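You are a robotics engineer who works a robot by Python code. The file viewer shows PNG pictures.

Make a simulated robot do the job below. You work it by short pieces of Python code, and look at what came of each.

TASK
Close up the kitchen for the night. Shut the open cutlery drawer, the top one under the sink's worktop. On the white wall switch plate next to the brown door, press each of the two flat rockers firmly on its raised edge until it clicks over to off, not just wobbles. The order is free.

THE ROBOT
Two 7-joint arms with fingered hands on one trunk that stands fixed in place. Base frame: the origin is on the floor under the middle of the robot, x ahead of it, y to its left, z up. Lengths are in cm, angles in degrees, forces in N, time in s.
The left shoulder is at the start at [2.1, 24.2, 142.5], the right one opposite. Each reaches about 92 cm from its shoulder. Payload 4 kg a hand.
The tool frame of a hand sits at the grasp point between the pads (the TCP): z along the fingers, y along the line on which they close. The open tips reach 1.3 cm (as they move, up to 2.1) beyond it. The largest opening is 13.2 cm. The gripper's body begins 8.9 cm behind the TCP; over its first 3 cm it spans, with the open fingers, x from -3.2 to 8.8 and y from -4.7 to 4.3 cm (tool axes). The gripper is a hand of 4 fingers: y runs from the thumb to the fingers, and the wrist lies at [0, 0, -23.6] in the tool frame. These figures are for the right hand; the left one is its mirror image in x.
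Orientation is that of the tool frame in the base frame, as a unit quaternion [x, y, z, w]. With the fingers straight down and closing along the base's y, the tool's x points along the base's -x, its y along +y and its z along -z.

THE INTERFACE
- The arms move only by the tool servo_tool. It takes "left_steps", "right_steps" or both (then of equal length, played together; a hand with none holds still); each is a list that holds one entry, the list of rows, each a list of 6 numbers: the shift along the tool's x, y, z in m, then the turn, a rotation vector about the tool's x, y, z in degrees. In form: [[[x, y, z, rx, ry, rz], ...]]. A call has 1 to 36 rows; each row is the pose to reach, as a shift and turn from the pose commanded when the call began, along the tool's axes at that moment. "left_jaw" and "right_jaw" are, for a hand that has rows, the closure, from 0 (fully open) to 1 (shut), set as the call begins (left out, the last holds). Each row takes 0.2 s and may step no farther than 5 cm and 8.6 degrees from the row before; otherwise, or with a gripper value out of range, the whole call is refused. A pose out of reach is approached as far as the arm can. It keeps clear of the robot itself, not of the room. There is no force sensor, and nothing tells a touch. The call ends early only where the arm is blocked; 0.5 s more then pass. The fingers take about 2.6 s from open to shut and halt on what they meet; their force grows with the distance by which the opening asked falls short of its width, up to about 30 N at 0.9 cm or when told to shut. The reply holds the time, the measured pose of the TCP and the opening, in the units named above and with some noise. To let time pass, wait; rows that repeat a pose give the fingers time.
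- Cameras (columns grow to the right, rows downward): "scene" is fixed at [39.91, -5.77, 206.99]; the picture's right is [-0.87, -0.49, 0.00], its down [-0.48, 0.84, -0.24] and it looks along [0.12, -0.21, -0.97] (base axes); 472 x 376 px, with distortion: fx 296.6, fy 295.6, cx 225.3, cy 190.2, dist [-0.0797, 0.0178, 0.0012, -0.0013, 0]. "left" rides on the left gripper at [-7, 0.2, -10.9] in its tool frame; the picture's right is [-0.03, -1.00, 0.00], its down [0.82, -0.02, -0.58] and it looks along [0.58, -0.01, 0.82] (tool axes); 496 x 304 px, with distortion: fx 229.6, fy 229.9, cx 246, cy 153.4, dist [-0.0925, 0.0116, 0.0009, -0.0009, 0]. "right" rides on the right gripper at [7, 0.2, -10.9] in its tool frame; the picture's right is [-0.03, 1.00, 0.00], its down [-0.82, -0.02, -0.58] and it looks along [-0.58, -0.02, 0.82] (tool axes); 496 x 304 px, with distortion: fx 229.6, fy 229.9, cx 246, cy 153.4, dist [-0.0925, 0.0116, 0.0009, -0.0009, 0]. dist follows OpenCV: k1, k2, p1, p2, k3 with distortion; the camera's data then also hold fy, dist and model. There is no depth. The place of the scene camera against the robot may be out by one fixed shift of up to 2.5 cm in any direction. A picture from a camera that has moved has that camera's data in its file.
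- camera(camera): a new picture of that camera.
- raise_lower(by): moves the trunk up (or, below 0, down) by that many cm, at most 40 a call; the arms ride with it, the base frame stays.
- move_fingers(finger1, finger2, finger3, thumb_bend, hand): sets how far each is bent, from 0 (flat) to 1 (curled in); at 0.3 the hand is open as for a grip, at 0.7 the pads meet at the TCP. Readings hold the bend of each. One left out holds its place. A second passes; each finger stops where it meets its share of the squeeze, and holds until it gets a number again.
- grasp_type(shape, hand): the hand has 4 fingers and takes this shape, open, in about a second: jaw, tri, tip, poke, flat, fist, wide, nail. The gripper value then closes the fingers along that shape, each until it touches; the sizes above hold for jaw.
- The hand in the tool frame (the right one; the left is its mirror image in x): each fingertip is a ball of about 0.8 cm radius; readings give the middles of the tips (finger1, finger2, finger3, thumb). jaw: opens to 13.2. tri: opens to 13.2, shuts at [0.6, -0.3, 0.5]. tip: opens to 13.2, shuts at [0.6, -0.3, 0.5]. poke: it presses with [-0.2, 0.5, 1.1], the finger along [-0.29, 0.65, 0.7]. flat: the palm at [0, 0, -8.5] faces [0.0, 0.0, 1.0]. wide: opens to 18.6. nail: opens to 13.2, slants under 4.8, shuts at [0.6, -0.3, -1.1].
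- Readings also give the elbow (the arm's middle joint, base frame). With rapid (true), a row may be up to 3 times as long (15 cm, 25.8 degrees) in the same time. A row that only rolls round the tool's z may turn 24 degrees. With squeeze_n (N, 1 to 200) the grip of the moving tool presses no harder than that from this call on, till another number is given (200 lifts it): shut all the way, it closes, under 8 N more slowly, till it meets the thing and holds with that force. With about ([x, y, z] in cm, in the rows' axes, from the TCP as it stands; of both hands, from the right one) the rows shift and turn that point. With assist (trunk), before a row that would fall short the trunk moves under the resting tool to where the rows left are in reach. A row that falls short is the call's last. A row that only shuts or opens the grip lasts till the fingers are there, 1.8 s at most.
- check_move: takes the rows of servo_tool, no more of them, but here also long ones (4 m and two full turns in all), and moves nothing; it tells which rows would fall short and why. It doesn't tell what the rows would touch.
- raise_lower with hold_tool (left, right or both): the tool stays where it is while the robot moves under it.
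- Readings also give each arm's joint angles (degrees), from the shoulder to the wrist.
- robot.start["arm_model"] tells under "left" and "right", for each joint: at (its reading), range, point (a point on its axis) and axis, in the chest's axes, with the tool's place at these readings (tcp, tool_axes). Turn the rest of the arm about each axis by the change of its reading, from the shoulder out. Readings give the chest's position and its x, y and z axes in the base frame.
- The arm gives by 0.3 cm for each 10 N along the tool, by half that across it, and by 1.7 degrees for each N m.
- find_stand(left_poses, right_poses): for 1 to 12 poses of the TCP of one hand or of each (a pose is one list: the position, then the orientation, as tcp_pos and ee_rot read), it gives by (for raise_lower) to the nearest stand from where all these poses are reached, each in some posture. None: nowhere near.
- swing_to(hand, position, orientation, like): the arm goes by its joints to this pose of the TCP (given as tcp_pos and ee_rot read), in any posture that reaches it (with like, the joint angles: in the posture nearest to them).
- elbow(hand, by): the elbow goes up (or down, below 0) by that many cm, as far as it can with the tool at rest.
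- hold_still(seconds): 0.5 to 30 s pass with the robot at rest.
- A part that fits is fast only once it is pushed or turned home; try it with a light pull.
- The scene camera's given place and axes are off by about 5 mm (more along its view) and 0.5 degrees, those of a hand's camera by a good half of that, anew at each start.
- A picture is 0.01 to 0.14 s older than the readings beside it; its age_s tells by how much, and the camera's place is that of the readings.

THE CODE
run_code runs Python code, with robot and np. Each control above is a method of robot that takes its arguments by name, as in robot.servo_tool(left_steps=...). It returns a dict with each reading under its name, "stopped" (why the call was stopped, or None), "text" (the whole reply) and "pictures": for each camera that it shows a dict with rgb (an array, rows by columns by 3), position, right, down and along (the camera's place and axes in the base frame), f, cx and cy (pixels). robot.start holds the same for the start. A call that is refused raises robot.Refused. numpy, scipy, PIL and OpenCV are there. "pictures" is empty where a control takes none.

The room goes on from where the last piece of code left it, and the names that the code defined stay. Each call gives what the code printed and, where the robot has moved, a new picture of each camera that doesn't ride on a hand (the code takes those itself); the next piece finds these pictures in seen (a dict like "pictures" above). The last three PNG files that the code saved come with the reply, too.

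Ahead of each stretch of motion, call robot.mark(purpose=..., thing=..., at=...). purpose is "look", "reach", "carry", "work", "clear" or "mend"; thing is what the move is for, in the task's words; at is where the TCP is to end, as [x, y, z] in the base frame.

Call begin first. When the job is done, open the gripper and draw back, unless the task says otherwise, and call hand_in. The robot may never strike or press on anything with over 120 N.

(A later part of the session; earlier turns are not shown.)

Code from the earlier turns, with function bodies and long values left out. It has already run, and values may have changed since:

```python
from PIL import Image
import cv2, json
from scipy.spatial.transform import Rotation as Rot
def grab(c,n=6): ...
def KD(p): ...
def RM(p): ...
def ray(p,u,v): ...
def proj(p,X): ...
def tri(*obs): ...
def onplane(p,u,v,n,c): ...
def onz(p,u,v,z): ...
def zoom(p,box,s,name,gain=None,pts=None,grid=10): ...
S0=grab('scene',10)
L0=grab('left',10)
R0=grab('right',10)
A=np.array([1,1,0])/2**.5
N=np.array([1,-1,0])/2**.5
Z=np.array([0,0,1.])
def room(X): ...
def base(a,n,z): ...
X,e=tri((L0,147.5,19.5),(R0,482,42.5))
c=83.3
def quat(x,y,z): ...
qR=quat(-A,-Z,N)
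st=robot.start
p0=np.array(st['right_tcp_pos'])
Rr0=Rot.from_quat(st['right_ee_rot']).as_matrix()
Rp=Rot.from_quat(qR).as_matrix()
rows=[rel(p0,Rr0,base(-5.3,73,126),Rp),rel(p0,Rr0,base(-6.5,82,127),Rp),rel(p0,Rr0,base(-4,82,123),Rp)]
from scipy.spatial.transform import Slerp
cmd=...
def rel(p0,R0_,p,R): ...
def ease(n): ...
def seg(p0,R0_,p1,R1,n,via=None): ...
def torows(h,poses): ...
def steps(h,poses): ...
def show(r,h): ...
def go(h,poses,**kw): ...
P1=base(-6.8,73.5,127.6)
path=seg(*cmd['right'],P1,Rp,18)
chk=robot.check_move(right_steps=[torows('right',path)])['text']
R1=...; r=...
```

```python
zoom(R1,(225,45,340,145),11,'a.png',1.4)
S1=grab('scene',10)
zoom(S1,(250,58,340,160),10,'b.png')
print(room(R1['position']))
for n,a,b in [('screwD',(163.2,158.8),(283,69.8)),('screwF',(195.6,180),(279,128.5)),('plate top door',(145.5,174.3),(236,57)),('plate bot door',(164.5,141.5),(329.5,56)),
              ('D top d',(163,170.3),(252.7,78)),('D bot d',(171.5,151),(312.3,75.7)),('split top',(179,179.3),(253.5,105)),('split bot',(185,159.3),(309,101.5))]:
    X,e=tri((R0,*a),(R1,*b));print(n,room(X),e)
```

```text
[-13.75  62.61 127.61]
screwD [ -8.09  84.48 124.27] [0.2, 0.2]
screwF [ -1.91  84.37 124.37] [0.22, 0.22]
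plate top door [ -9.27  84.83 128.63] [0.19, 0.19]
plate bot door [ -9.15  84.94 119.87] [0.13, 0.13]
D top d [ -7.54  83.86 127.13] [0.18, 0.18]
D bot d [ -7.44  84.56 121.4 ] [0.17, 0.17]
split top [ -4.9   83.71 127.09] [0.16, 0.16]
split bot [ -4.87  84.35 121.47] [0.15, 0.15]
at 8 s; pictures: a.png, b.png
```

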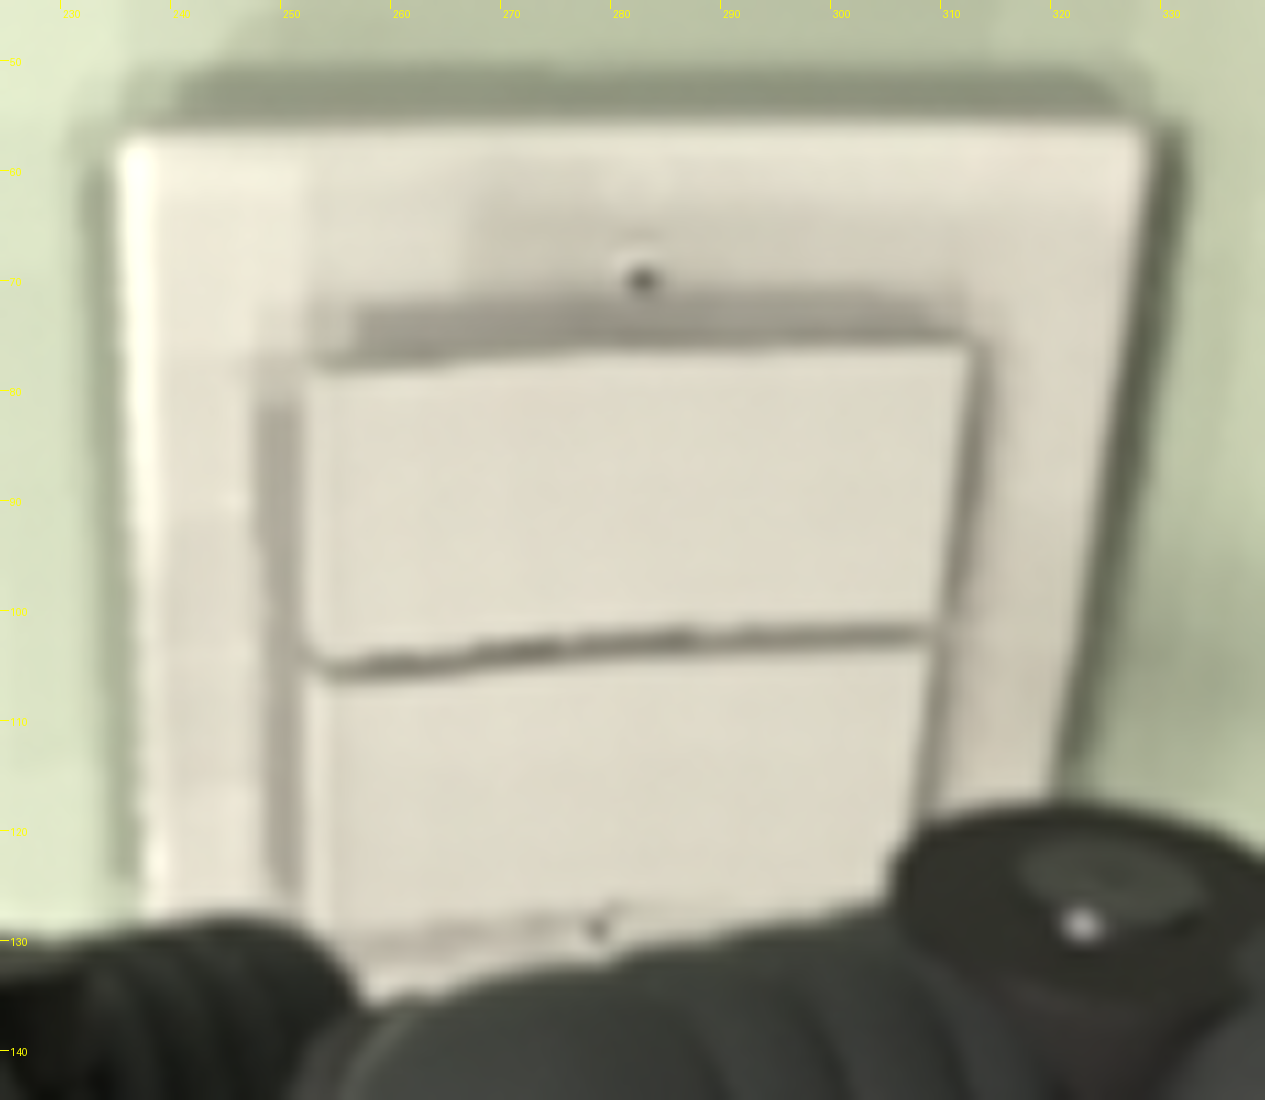

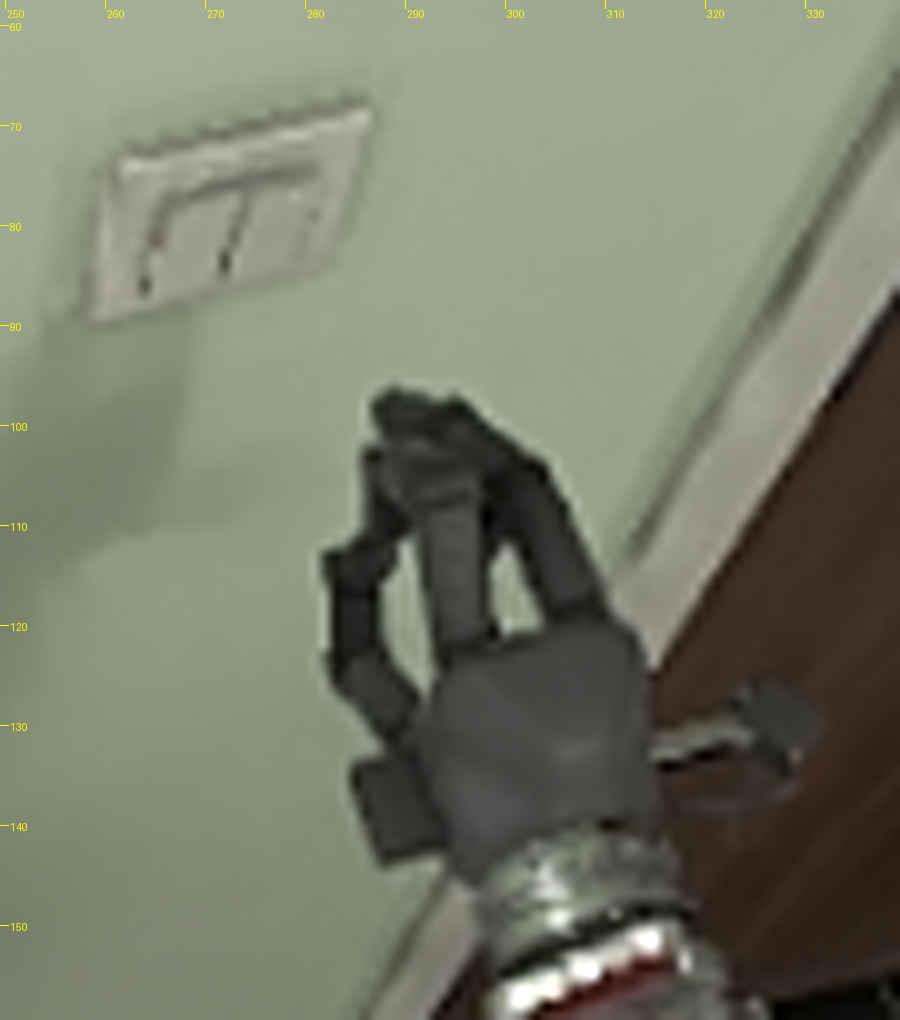

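```python
def ball(p,C,rad=0.8,n=40):
    d=C-p['position'];L=np.linalg.norm(d);d/=L
    u=np.cross(d,[0.3,0.2,1]);u/=np.linalg.norm(u);v=np.cross(d,u)
    rr=rad*np.sqrt(1-(rad/L)**2);cc=C-d*rad*rad/L
    return proj(p,[cc+rr*(np.cos(t)*u+np.sin(t)*v) for t in np.linspace(0,2*np.pi,n,endpoint=False)])
def tips(r,h):
    R=Rot.from_quat(r[h+'_ee_rot']).as_matrix();return np.array(r[h+'_tcp_pos'])+np.array(r[h+'_fingertips'])@R.T
r1=robot.camera(camera='right')
print(r1.keys())
T1=tips(r,'right');T0=tips(st,'right')
zoom(R1,(190,110,330,245),8,'a.png',2.0,pts=np.vstack([ball(R1,c) for c in T1]))
zoom(R0,(70,85,430,200),4,'b.png',2.0,pts=np.vstack([ball(R0,c,n=20) for c in T0]))
zoom(S1,(250,58,340,160),10,'c.png',pts=np.vstack([ball(S1,T1[3],n=10),proj(S1,[base(-9.27,84.83,128.63),base(-8.09,84.48,124.27),base(-9.15,84.94,119.87),base(-4.9,83.71,127.09),base(-4.87,84.35,121.47)])]))
```

```text
dict_keys(['stopped', 'text', 'taken', 'pictures'])
at 8 s; pictures: a.png, b.png, c.png
```

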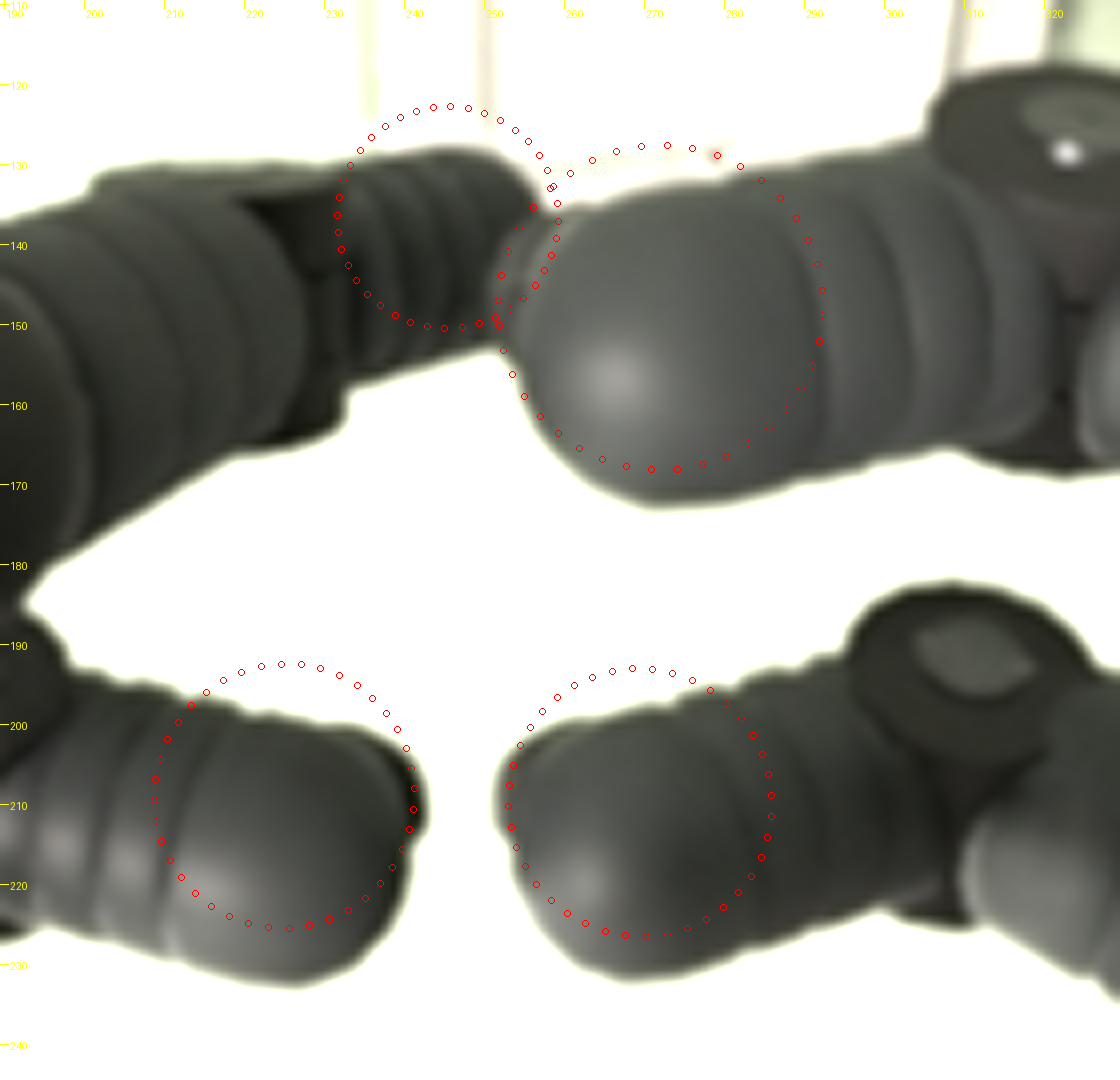

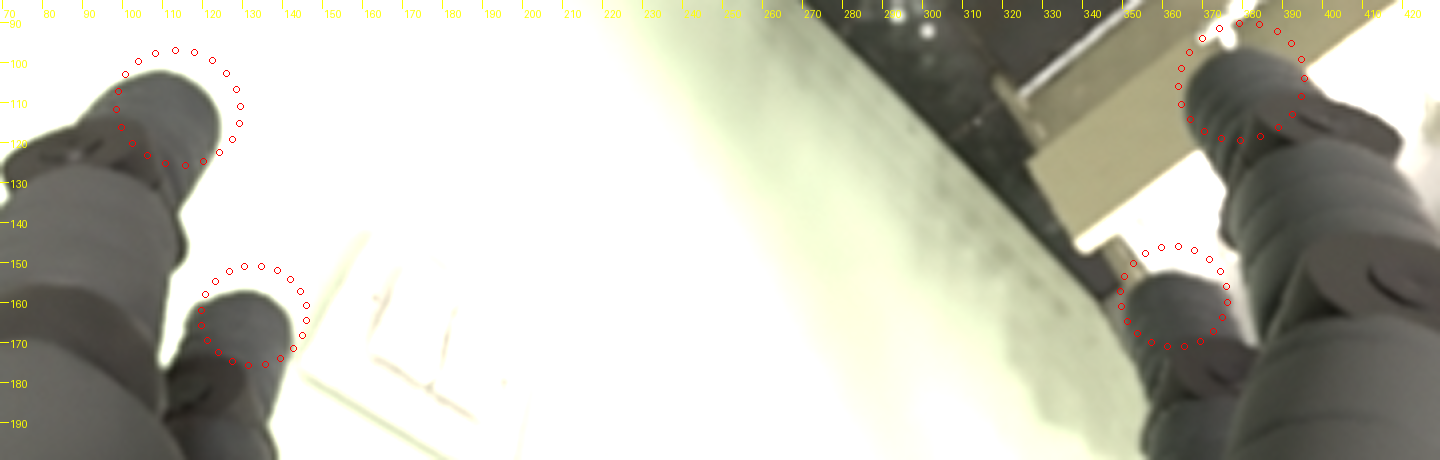

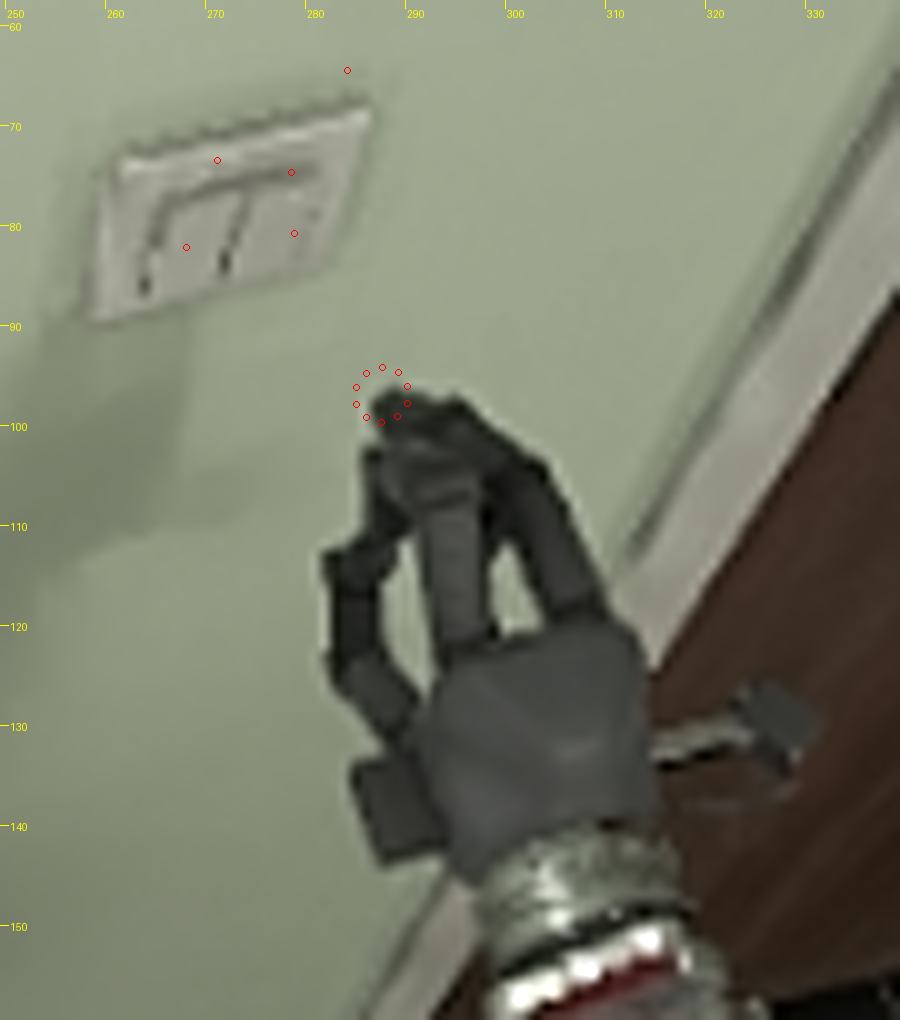

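```python
from scipy.optimize import least_squares
def corr(p,x):
    q=dict(p);M=RM(p);q['position']=p['position']+M@x[:3];M2=M@Rot.from_rotvec(np.radians(x[3:6])).as_matrix()
    q['right'],q['down'],q['along']=M2.T;return q
known=[('R1',T1[3],(245,141)),('R1',T1[0],(273,152.3)),('R1',T1[2],(224.5,215.5)),('R1',T1[1],(269.5,215)),
       ('R0',T0[3],(109.8,115.8)),('R0',T0[2],(129.6,169)),('R0',T0[0],(381,110)),('R0',T0[1],(364,164.3)),('S',T1[3],(289.2,98.8))]
feats={'screwD':{'R0':(163.2,158.8),'R1':(283,69.8),'S':(280.9,79)},'screwF':{'R0':(195.6,180),'R1':(279,128.8)},
 'ptd':{'R0':(145,174.3),'R1':(235.5,56.8),'S':(286.5,68.7)},'pbd':{'R0':(164,141.3),'R1':(329.5,55.7),'S':(282.7,84)},
 'Dtd':{'R0':(163,170.3),'R1':(253.5,78)},'Dbd':{'R0':(171,150.5),'R1':(312.5,75.7)},
 'st':{'R0':(179.2,178.7),'R1':(254,105.3)},'sb':{'R0':(185,159),'R1':(309,102)},
 'Ftf':{'R0':(193.5,187),'R1':(255,131)},
 'corner':{'S':(172,186),'R0':(338,145)},'h1':{'S':(192.7,225.3),'R0':(369.3,94.3)},'h2':{'S':(203.7,271),'R0':(423,52.3)},
 'sp1':{'S':(140,274),'R0':(430,116)},'sp4':{'S':(147.7,309),'R0':(467,89)}}
base_c={'R0':R0,'R1':R1,'S':S0}
X0=np.array([tri(*[(base_c[k],*uv) for k,uv in f.items()])[0] for f in feats.values()])
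def cams(x):
    return {'R0':corr(corr(R0,x[:6]),x[12:18]),'R1':corr(corr(R1,x[:6]),x[18:24]),'S':corr(S0,x[6:12])}
def res(x):
    C=cams(x);X=x[24:].reshape(-1,3);o=[x[:3]/0.3,x[3:6]/0.3,x[6:9]/1.3,x[9:12]/0.4,x[12:15]/0.05,x[15:18]/0.08,x[18:21]/0.05,x[21:24]/0.08]
    for k,P,uv in known:o.append((proj(C[k],P)[0]-uv)/(1.5 if k!='S' else 0.7))
    for P,f in zip(X,feats.values()):
        for k,uv in f.items():o.append((proj(C[k],P)[0]-uv)/0.6)
    return np.concatenate(o)
sol=least_squares(res,np.r_[np.zeros(24),X0.ravel()])
x=sol.x;print(sol.cost,x[:6],x[6:12],RM(S0)@x[6:9]);xR=x[:6];xS=x[6:12]
for k,P in zip(feats,x[24:].reshape(-1,3)):print(k,room(P))
print(sol.fun[24:])
```

```text
8.399437945719209 [-0.03 -0.2   0.27  0.29  0.34 -0.02] [-0.42 -0.23 -0.97  0.04 -0.06 -0.17] [0.36 0.21 1.  ]
screwD [ -8.28  83.78 124.33]
screwF [ -2.25  83.78 124.38]
ptd [ -9.42  84.25 128.55]
pbd [ -9.43  84.06 120.21]
Dtd [ -7.72  83.34 127.  ]
Dbd [ -7.74  83.75 121.61]
st [ -5.2   83.08 126.98]
sb [ -5.22  83.57 121.67]
Ftf [ -2.57  82.96 126.9 ]
corner [38.02 68.74 87.61]
h1 [33.9  51.01 81.42]
h2 [34.05 31.37 81.5 ]
sp1 [61.12 37.28 77.66]
sp4 [60.79 22.28 77.9 ]
[-0.02 -0.14 -0.29  0.96 -0.15 -0.28  0.09  0.61  0.09 -0.06 -0.15 -0.43
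 -0.08 -0.25 -0.4  -0.42 -0.25  0.54  0.41  0.06  0.11 -0.    0.66 -0.8
 -0.28 -0.05  0.02  0.18  0.95  0.4   0.   -0.57  0.28 -0.26 -0.25 -0.35
 -0.2  -0.09 -1.03  0.54  0.08  0.03 -0.   -0.05  0.41  0.16 -0.01 -0.25
 -0.55 -0.15  0.03  0.37 -0.7  -0.19  0.03  0.43  0.91  0.15 -0.05 -0.62
 -0.24 -0.45  0.2  -0.35  0.34  0.4  -0.14  0.35  0.26  0.22 -0.06  0.22
 -0.31 -0.36  0.15 -0.36  0.22  0.21 -0.08  0.23]
at 8 s; pictures: none, as the robot has not moved
```

```python
aD,aF,zP=-6.47,-3.9,126.3
robot.mark(purpose='reach',thing='door-side rocker, raised top edge',at=[float(v) for v in base(aD,81.0,zP)])
path=seg(*cmd['right'],base(aD,81.0,zP),Rp,7,via=base(aD,77,zP))
r=go('right',path)
R2=grab('right',4)
robot.mark(purpose='work',thing='press the door-side rocker off',at=[float(v) for v in base(aD,82.7,zP)])
path=[(base(aD,n,zP),Rp) for n in (81.4,81.8,82.1,82.4,82.7)]
r=go('right',path)
R3=grab('right',4)
zoom(R2,(190,40,400,230),5,'a.png',1.4)
zoom(R3,(190,40,400,230),5,'b.png',1.4)
```

```text
right t 9.5 stopped None room [ -6.51  80.86 126.42] cmd [ -6.47  81.   126.3 ] rot err [-0.15  0.13  0.06]
  tips [[1.81, 1.07, -3.31], [-1.79, 1.09, -3.34], [-1.82, -1.09, -3.21], [0.02, -0.04, 0.57]] bend [0.81, 0.81, 0.81, 0.31] joints [104.8, -8.1, 134.3, 113.0, 28.1, -65.4, 40.2] elbow [ 10.64  41.02 149.18]
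right t 10.6 stopped None room [ -6.58  82.05 126.65] cmd [ -6.47  82.7  126.3 ] rot err [-0.07  0.25  0.03]
  tips [[1.81, 1.07, -3.31], [-1.79, 1.09, -3.34], [-1.82, -1.09, -3.21], [-0.03, 0.07, 0.49]] bend [0.81, 0.81, 0.81, 0.31] joints [104.5, -7.0, 133.5, 110.4, 27.6, -63.7, 39.8] elbow [ 10.62  41.68 149.34]
at 11 s; pictures: scene, a.png, b.png
```

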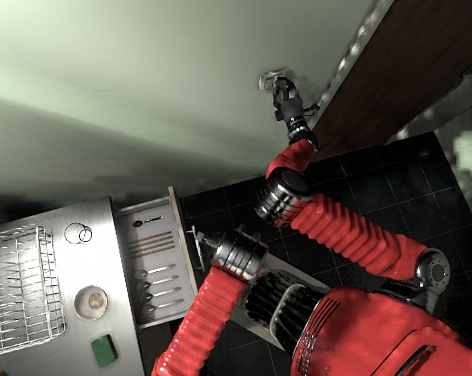

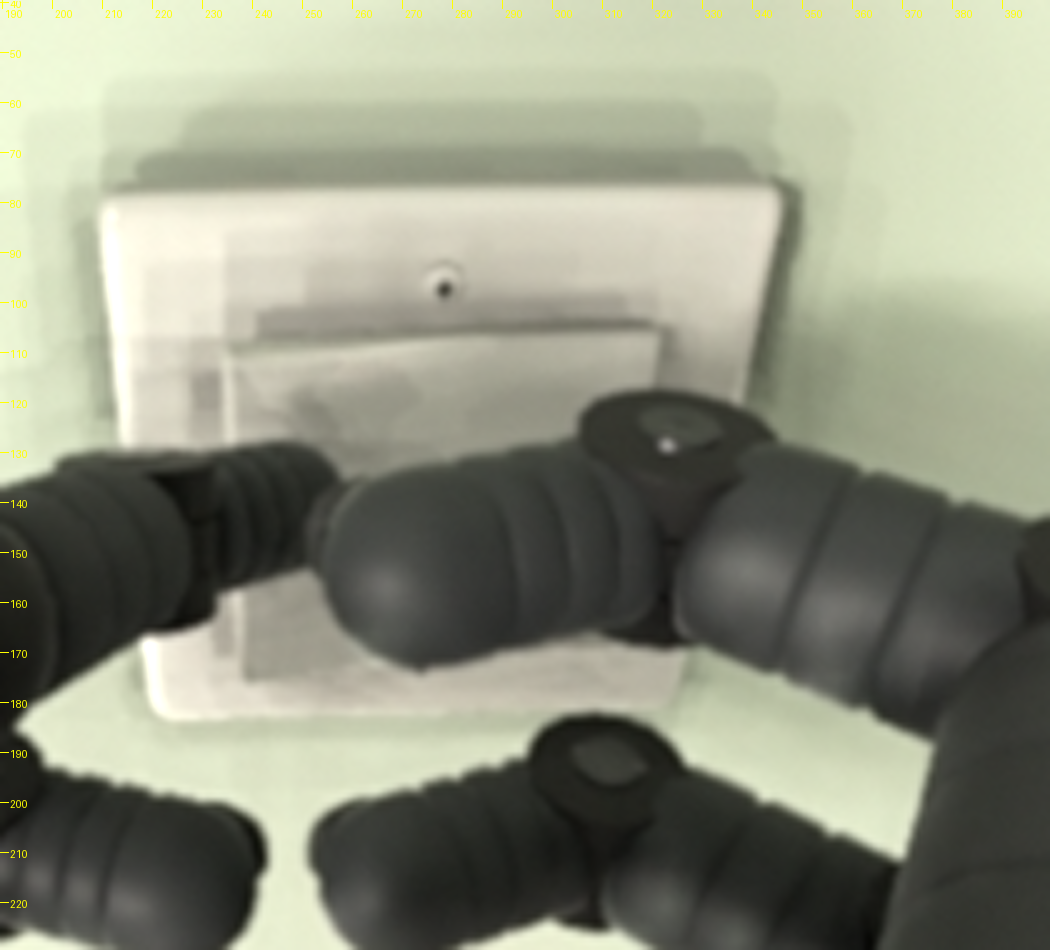

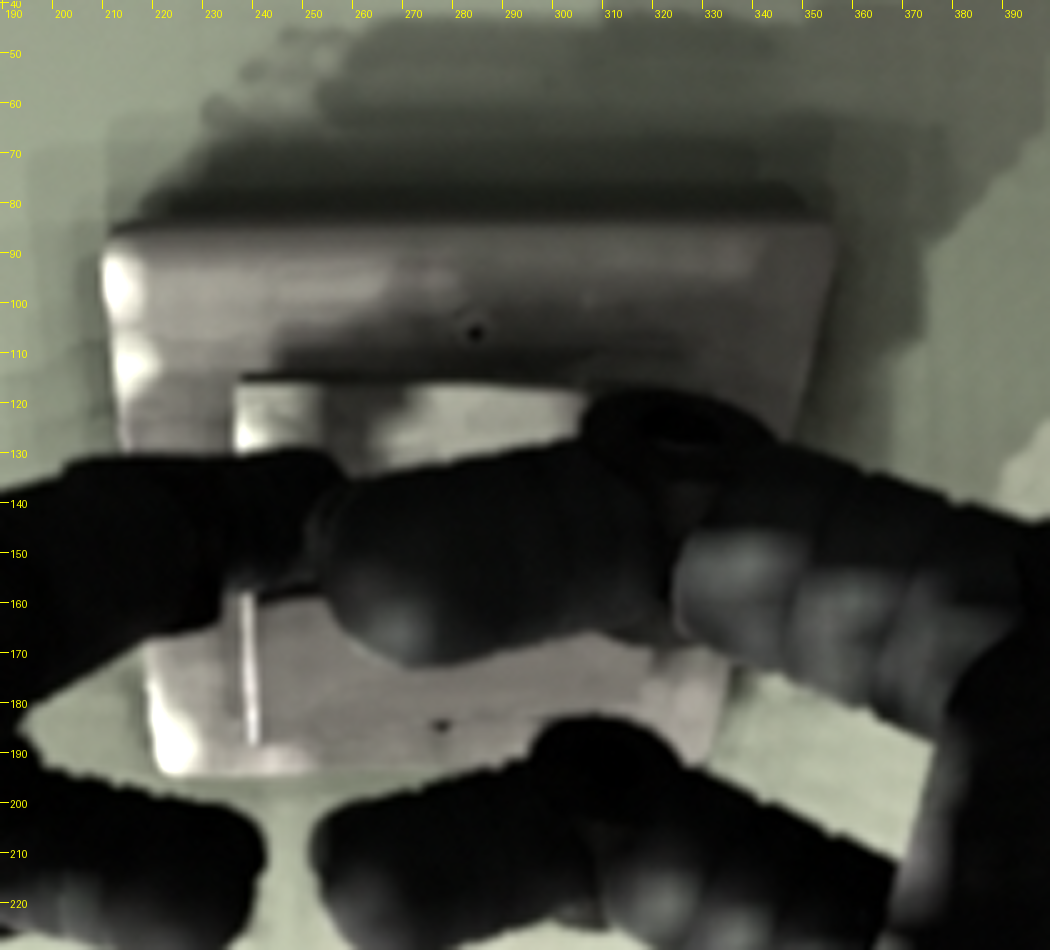

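```python
zP=126.15
robot.mark(purpose='reach',thing='second rocker, raised top edge',at=[float(v) for v in base(aF,80.8,zP)])
path=[(base(a,n,z),Rp) for a,n,z in [(aD,81.6,126.3),(aD+0.2,80.7,126.3),(aD+0.9,80.1,126.25),(aF-0.8,80.0,126.2),(aF-0.15,80.3,zP),(aF,80.8,zP)]]
r=go('right',path)
R4=grab('right',6)
R4c=corr(R4,xR)
zoom(R4,(190,10,400,200),5,'a.png',1.6,pts=proj(R4c,[base(aF,83.15,126.3),base(-5.2,83.08,126.98),base(-2.57,82.96,126.9),base(-8.28,83.78,124.33)]))
```

```text
right t 12.3 stopped None room [ -3.9   80.87 126.15] cmd [ -3.9   80.8  126.15] rot err [-0.15  0.13  0.06]
  tips [[1.81, 1.07, -3.31], [-1.79, 1.09, -3.34], [-1.82, -1.09, -3.21], [0.06, -0.05, 0.63]] bend [0.81, 0.81, 0.81, 0.31] joints [105.0, -10.8, 135.5, 111.6, 31.3, -62.6, 37.8] elbow [ 12.05  39.92 149.22]
at 12 s; pictures: scene, a.png
```

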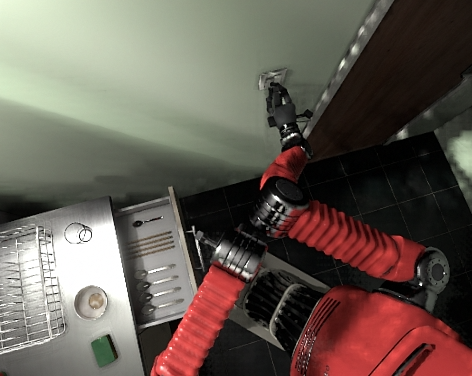

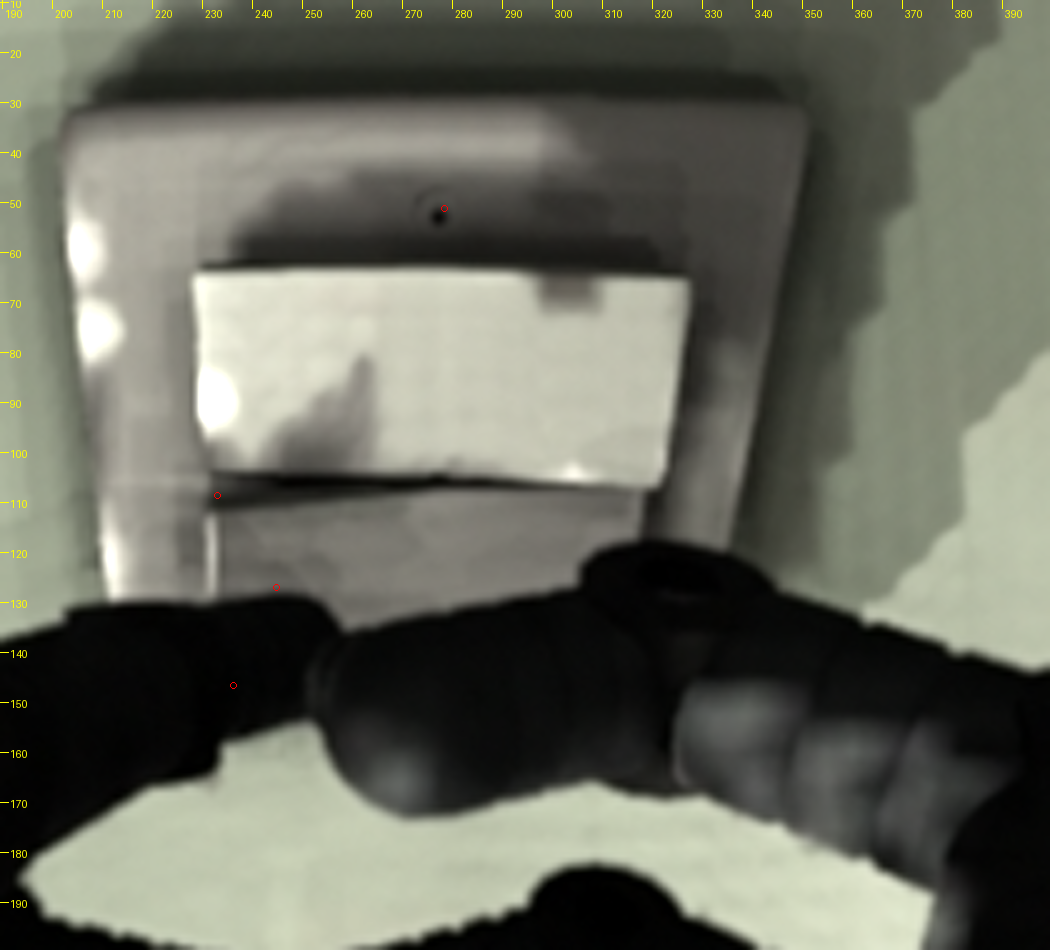

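```python
robot.mark(purpose='work',thing='press the second rocker off',at=[float(v) for v in base(aF,82.65,zP)])
path=[(base(aF,n,zP),Rp) for n in (81.25,81.7,82.05,82.35,82.65)]
r=go('right',path)
R5=grab('right',6)
zoom(R5,(190,10,400,200),5,'a.png','auto')
```

```text
right t 13.5 stopped None room [ -3.87  82.12 126.4 ] cmd [ -3.9   82.65 126.15] rot err [-0.11  0.18 -0.04]
  tips [[1.81, 1.07, -3.31], [-1.79, 1.09, -3.34], [-1.82, -1.09, -3.21], [0.01, 0.13, 0.53]] bend [0.81, 0.81, 0.81, 0.31] joints [104.4, -9.5, 134.7, 108.8, 30.7, -61.1, 37.5] elbow [ 11.63  40.65 148.99]
at 14 s; pictures: scene, a.png
```

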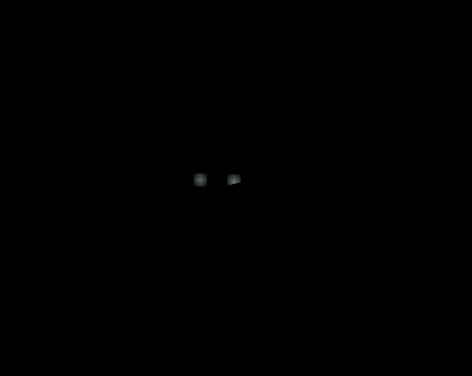

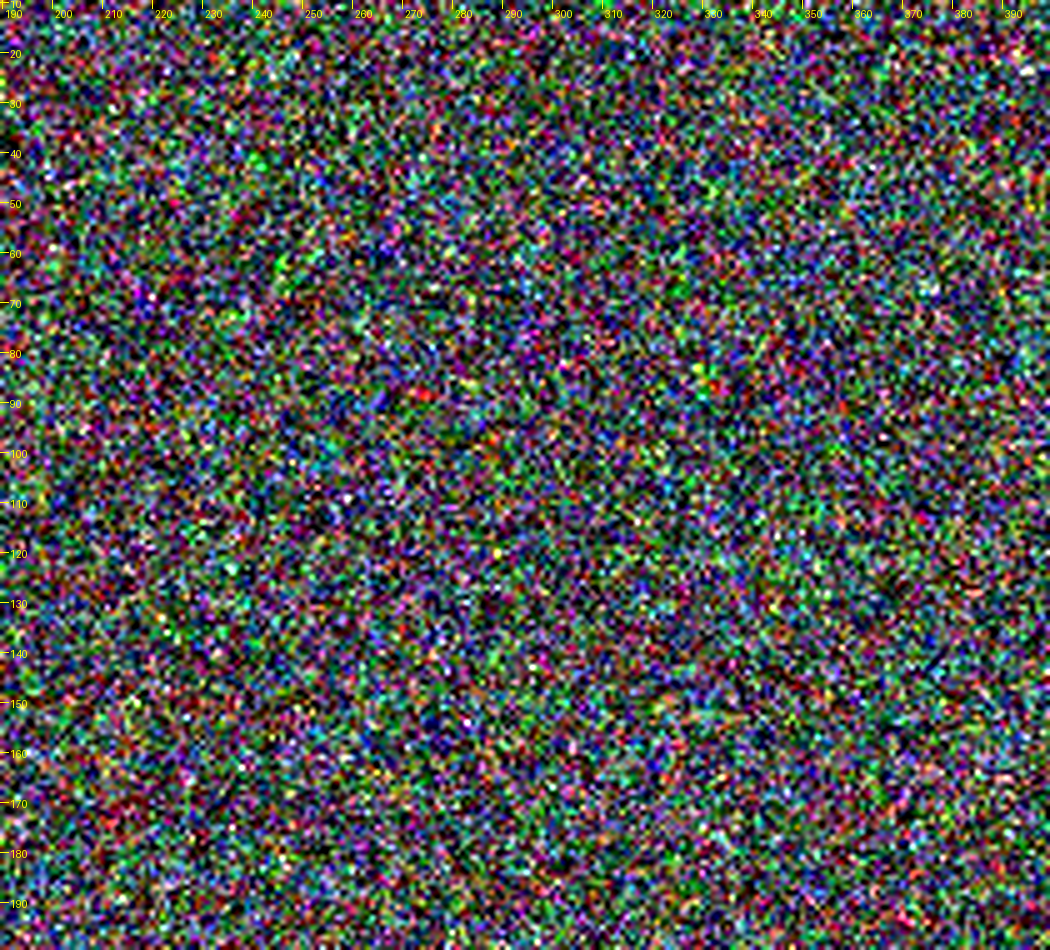

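```python
Sd=grab('scene',40)
print(Sd['rgb'].mean(),np.percentile(Sd['rgb'],[1,50,99]))
g=cv2.GaussianBlur(Sd['rgb'].mean(2).astype(np.float32),(0,0),2)
lo,hi=np.percentile(g,[1,99]);print(lo,hi)
Image.fromarray(np.clip((g-lo)/(hi-lo)*200,0,255).astype(np.uint8)).resize((944,752)).save('a.png')
TL=tips(st,'left')
zoom(L0,(70,70,430,200),4,'b.png',1.5,pts=np.vstack([ball(L0,c,n=20) for c in TL]))
zoom(S0,(90,250,340,376),6,'c.png',1.3)
```

```text
0.3599824197619907 [0.1  0.28 0.47]
0.24652385726571083 0.30647149235010146
at 14 s; pictures: a.png, b.png, c.png
```

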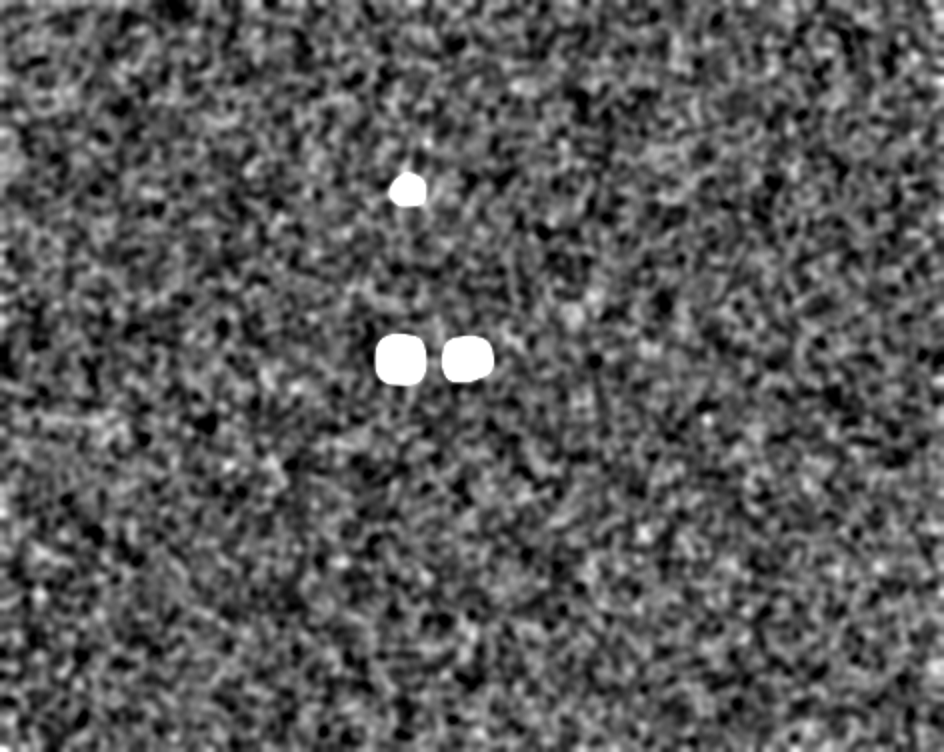

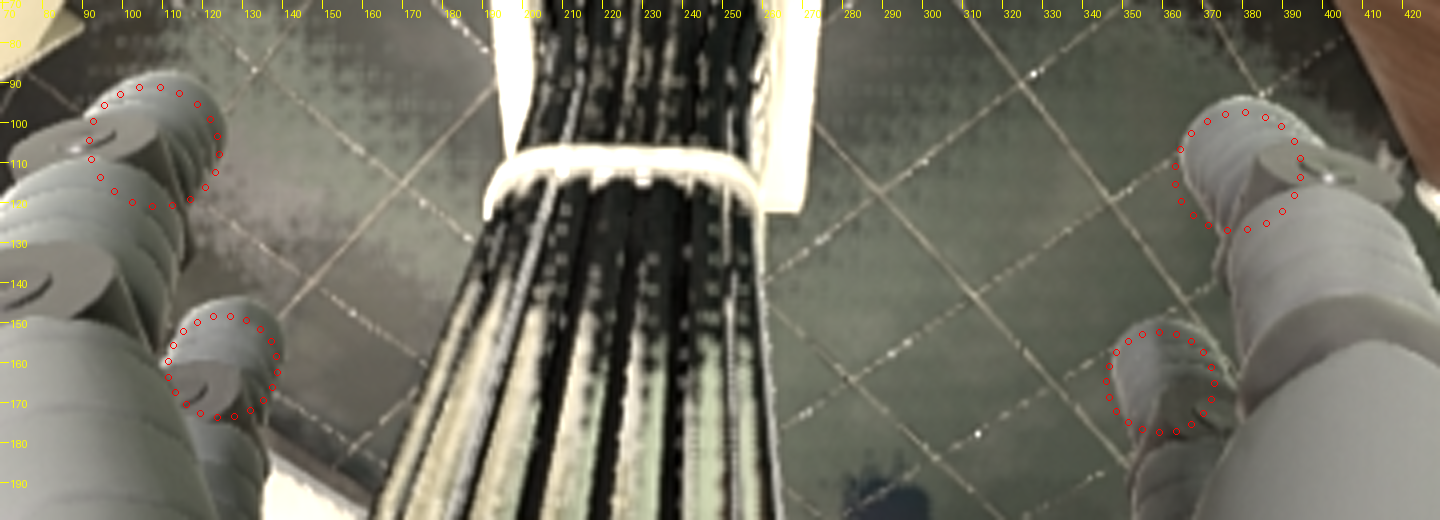

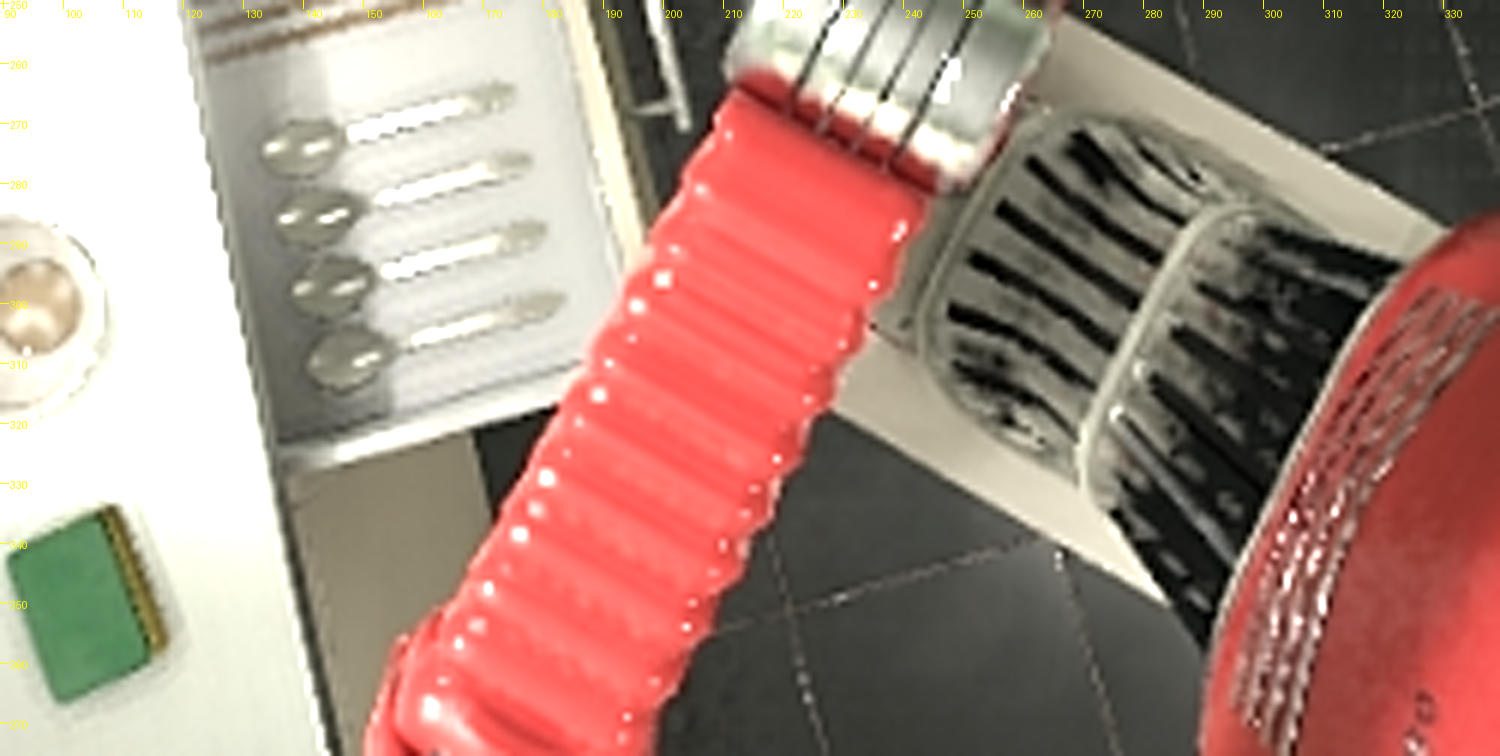

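```python
xL=np.array([-0.05,0.22,0,0,0,0.])
Sc,Rc,Lc=corr(S0,xS),corr(R0,xR),corr(L0,xL)
print([room(p['position']) for p in (Sc,Rc,Lc)])
def az(obs):
    Am=[];b=[]
    for p,u,v in obs:
        o,d=ray(p,u,v);o=room(o)[[0,2]];d=room(d)[[0,2]];nn=np.array([d[1],-d[0]]);nn/=np.linalg.norm(nn);Am.append(nn);b.append(nn@o)
    Am=np.array(Am);b=np.array(b);s=np.linalg.lstsq(Am,b,rcond=None)[0];return s,Am@s-b
print('worktop top edge',az([(Sc,109,196),(Sc,134,322),(Sc,143.5,372),(Rc,440,150.5),(Rc,490,115.5),(Lc,19,0),(Lc,0,52)]))
print('worktop bottom edge',az([(Sc,136.5,326),(Sc,146.5,372),(Rc,433,146),(Rc,490,108),(Lc,27.5,0),(Lc,0.5,77)]))
print('door bottom',az([(Sc,168,322),(Sc,171.5,337),(Rc,330,106),(Rc,440,15),(Lc,126.5,5),(Lc,81,78)]))
print('front top outer',az([(Sc,172,186),(Sc,195.5,289),(Rc,338,145),(Rc,400,100),(Rc,494,27.5),(Lc,144.5,39.5),(Lc,174,0)]))
print('front top inner',az([(Sc,167.7,187),(Sc,191.7,295),(Rc,340.5,148),(Rc,401,104),(Rc,494,33),(Lc,138.5,34.5),(Lc,165,0)]))
print('front bottom',az([(Sc,178.5,200),(Sc,198.5,283),(Rc,326,125.5),(Rc,460,19),(Lc,162.5,31.5),(Lc,186,0)]))
for a in (64,65,66,67):
    print(a,'gap',room(onplane(Lc,48,0,A,a)),room(onplane(Lc,24.5,59.5,A,a)),room(onplane(Lc,8,105,A,a)),'door gap',room(onplane(Lc,106,33,A,a)))
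for n,uv in [('bot wall',(326,125.5)),('top wall',(338,145)),('bot near',(460,19)),('post',(421.5,65))]:print(n,room(onplane(Rc,*uv,A,38.2)))
print('near top',room(onplane(Lc,144.5,39.5,A,38.2)),room(onz(Lc,144.5,39.5,87.6)))
print('trunk ring mid',tri((Sc,278.5,306),(Lc,227,108)),'low ring',tri((Sc,250,287),(Lc,232,53)),'chest bottom',tri((Sc,305,323),(Lc,213,207)))
zoom(R0,(400,0,496,130),9,'a.png',1.5)
zoom(L0,(0,0,130,140),8,'b.png',1.1)
```

```text
[array([ 24.55,  32.41, 207.99]), array([-13.35,  60.65, 152.06]), array([ 27.8 ,  37.38, 147.88])]
worktop top edge (array([63.54, 91.6 ]), array([-0.17, -0.53, -0.24, -0.15, -0.61,  0.77,  0.85]))
worktop bottom edge (array([63.78, 88.48]), array([-0.37, -0.51, -0.4 , -0.27,  0.88,  0.62]))
door bottom (array([69.43, 10.29]), array([-0.47, -0.54, -0.11, -0.23,  0.62,  0.72]))
front top outer (array([38.57, 87.26]), array([-0.54, -0.11, -0.18,  0.09, -0.01,  0.35,  0.39]))
front top inner (array([40.39, 86.95]), array([-0.48,  0.08, -0.08,  0.04, -0.03,  0.34,  0.12]))
front bottom (array([38.58, 73.02]), array([-0.42, -0.37, -0.13,  0.04,  0.31,  0.57]))
64 gap [64.    2.02 82.77] [ 64.   -18.96  81.91] [ 64.   -39.78  81.43] door gap [ 64.   -18.75  32.97]
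65 gap [65.    1.04 80.97] [ 65.   -20.52  80.09] [ 65.   -41.91  79.59] door gap [ 65.  -20.3  29.8]
66 gap [66.    0.06 79.17] [ 66.   -22.08  78.26] [ 66.   -44.04  77.76] door gap [ 66.   -21.85  26.63]
67 gap [67.   -0.91 77.38] [ 67.   -23.63  76.44] [ 67.   -46.17  75.92] door gap [ 67.   -23.4   23.45]
bot wall [38.2  68.93 73.37]
top wall [38.2  68.91 87.44]
bot near [38.2  13.67 73.68]
post [38.2  33.05 80.38]
near top [38.2  14.86 91.23] [38.87 13.42 87.6 ]
trunk ring mid (array([ 9.93, -0.56, 67.74]), [0.13, 0.13]) low ring (array([19.94, -0.08, 19.21]), [0.21, 0.21]) chest bottom (array([ 11.95,  -1.61, 117.98]), [0.4, 0.4])
at 14 s; pictures: a.png, b.png
```

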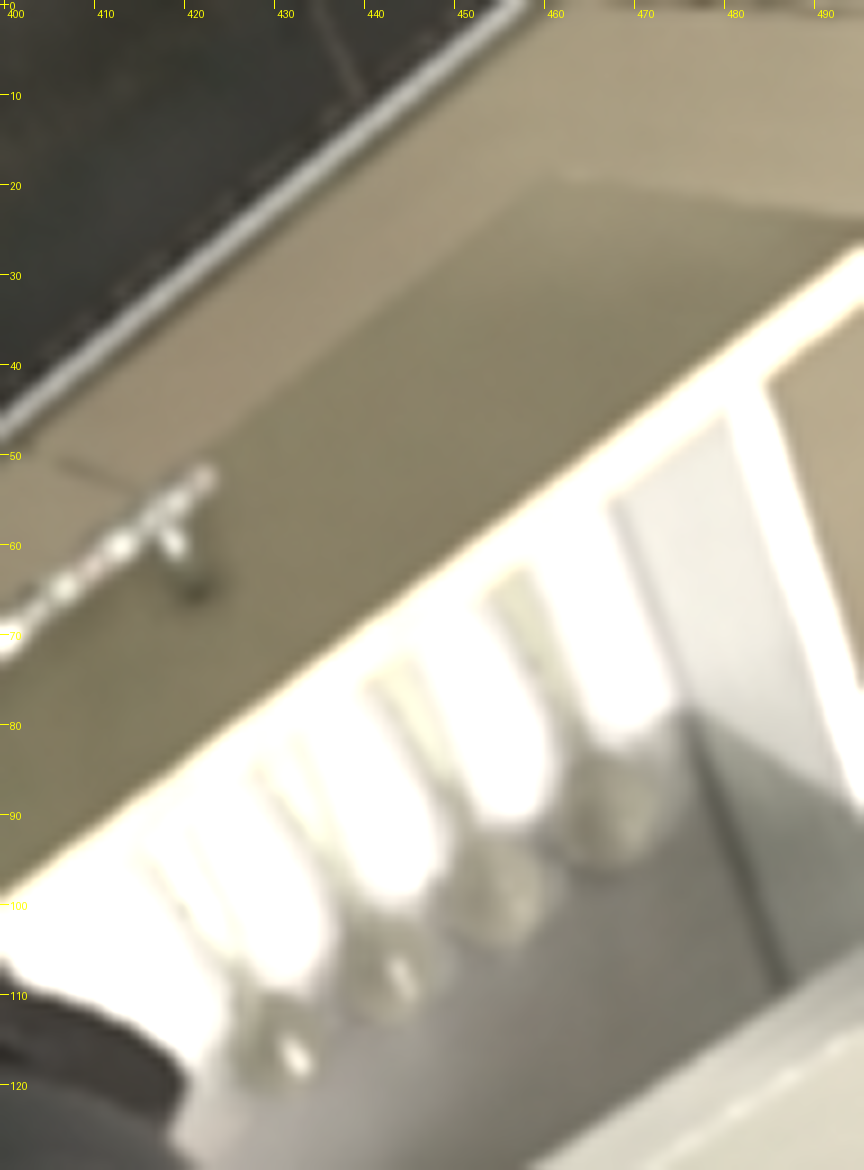

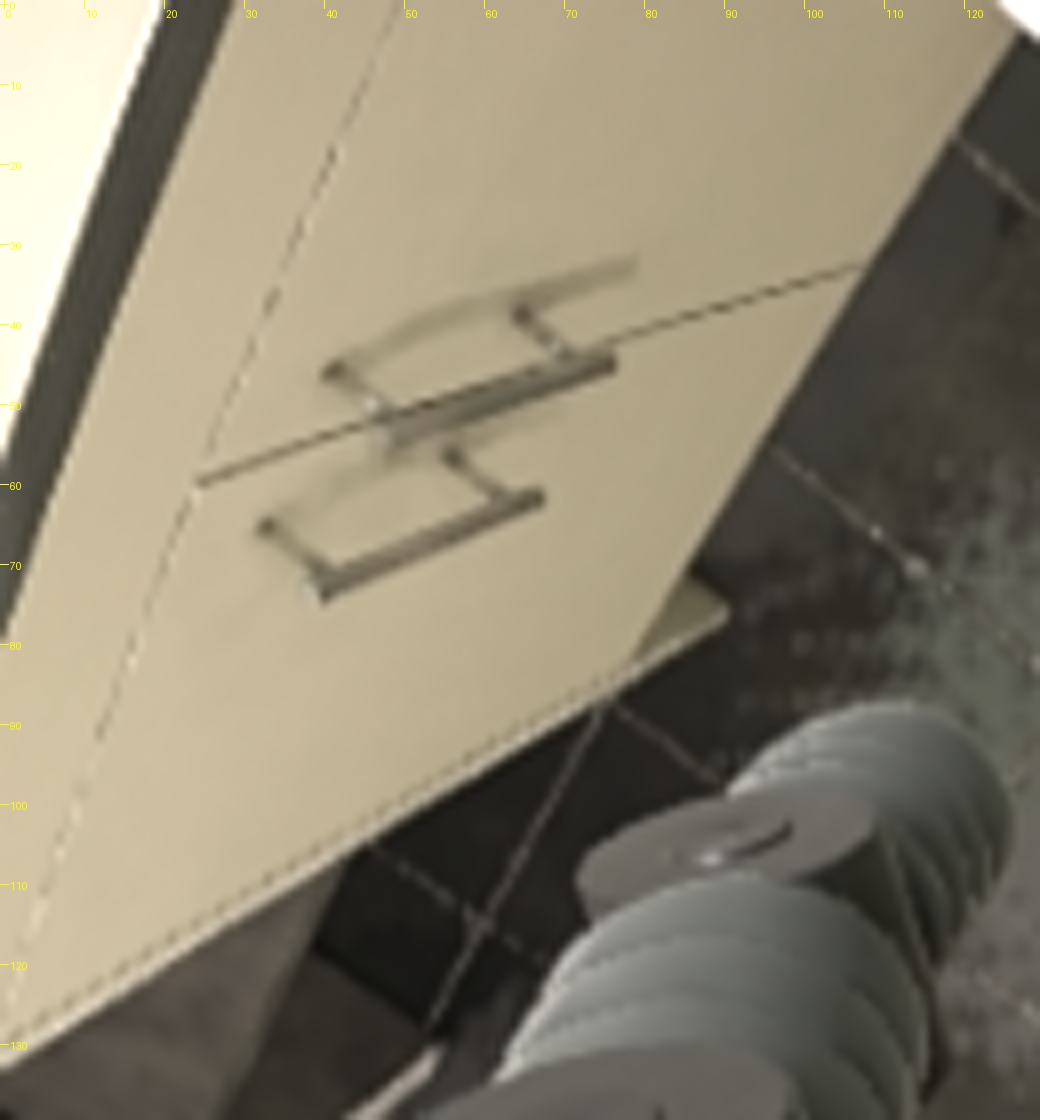

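```python
for nm,p,uvs in [('S',Sc,[(221.5,351.5),(264.7,339),(336.5,267.3),(282,236.7),(229.5,210)]),('L',Lc,[(160,53),(133,87.3),(74.5,87.5),(341,19),(325,89),(290,117),(170,115)])]:
    for uv in uvs: print(nm,uv,room(onz(p,*uv,0)))
zoom(L0,(100,0,400,130),5,'a.png',2.2,grid=20)
zoom(S0,(170,170,440,376),5,'b.png',3,grid=20)
zoom(R0,(190,0,460,170),5,'c.png',2.5,grid=20)
```

```text
S (221.5, 351.5) [ 41.84 -21.96   0.  ]
S (264.7, 339) [ 12.59 -22.03   0.  ]
S (336.5, 267.3) [-48.45   8.74   0.  ]
S (282, 236.7) [-18.23  39.02   0.  ]
S (229.5, 210) [12.16 66.96  0.  ]
L (160, 53) [ 43.46 -21.19   0.  ]
L (133, 87.3) [ 43.7  -52.62   0.  ]
L (74.5, 87.5) [ 73.89 -82.41   0.  ]
L (341, 19) [-17.06  70.49  -0.  ]
L (325, 89) [-46.38  39.65   0.  ]
L (290, 117) [-46.79   9.58  -0.  ]
L (170, 115) [ 13.56 -51.3    0.  ]
at 14 s; pictures: a.png, b.png, c.png
```

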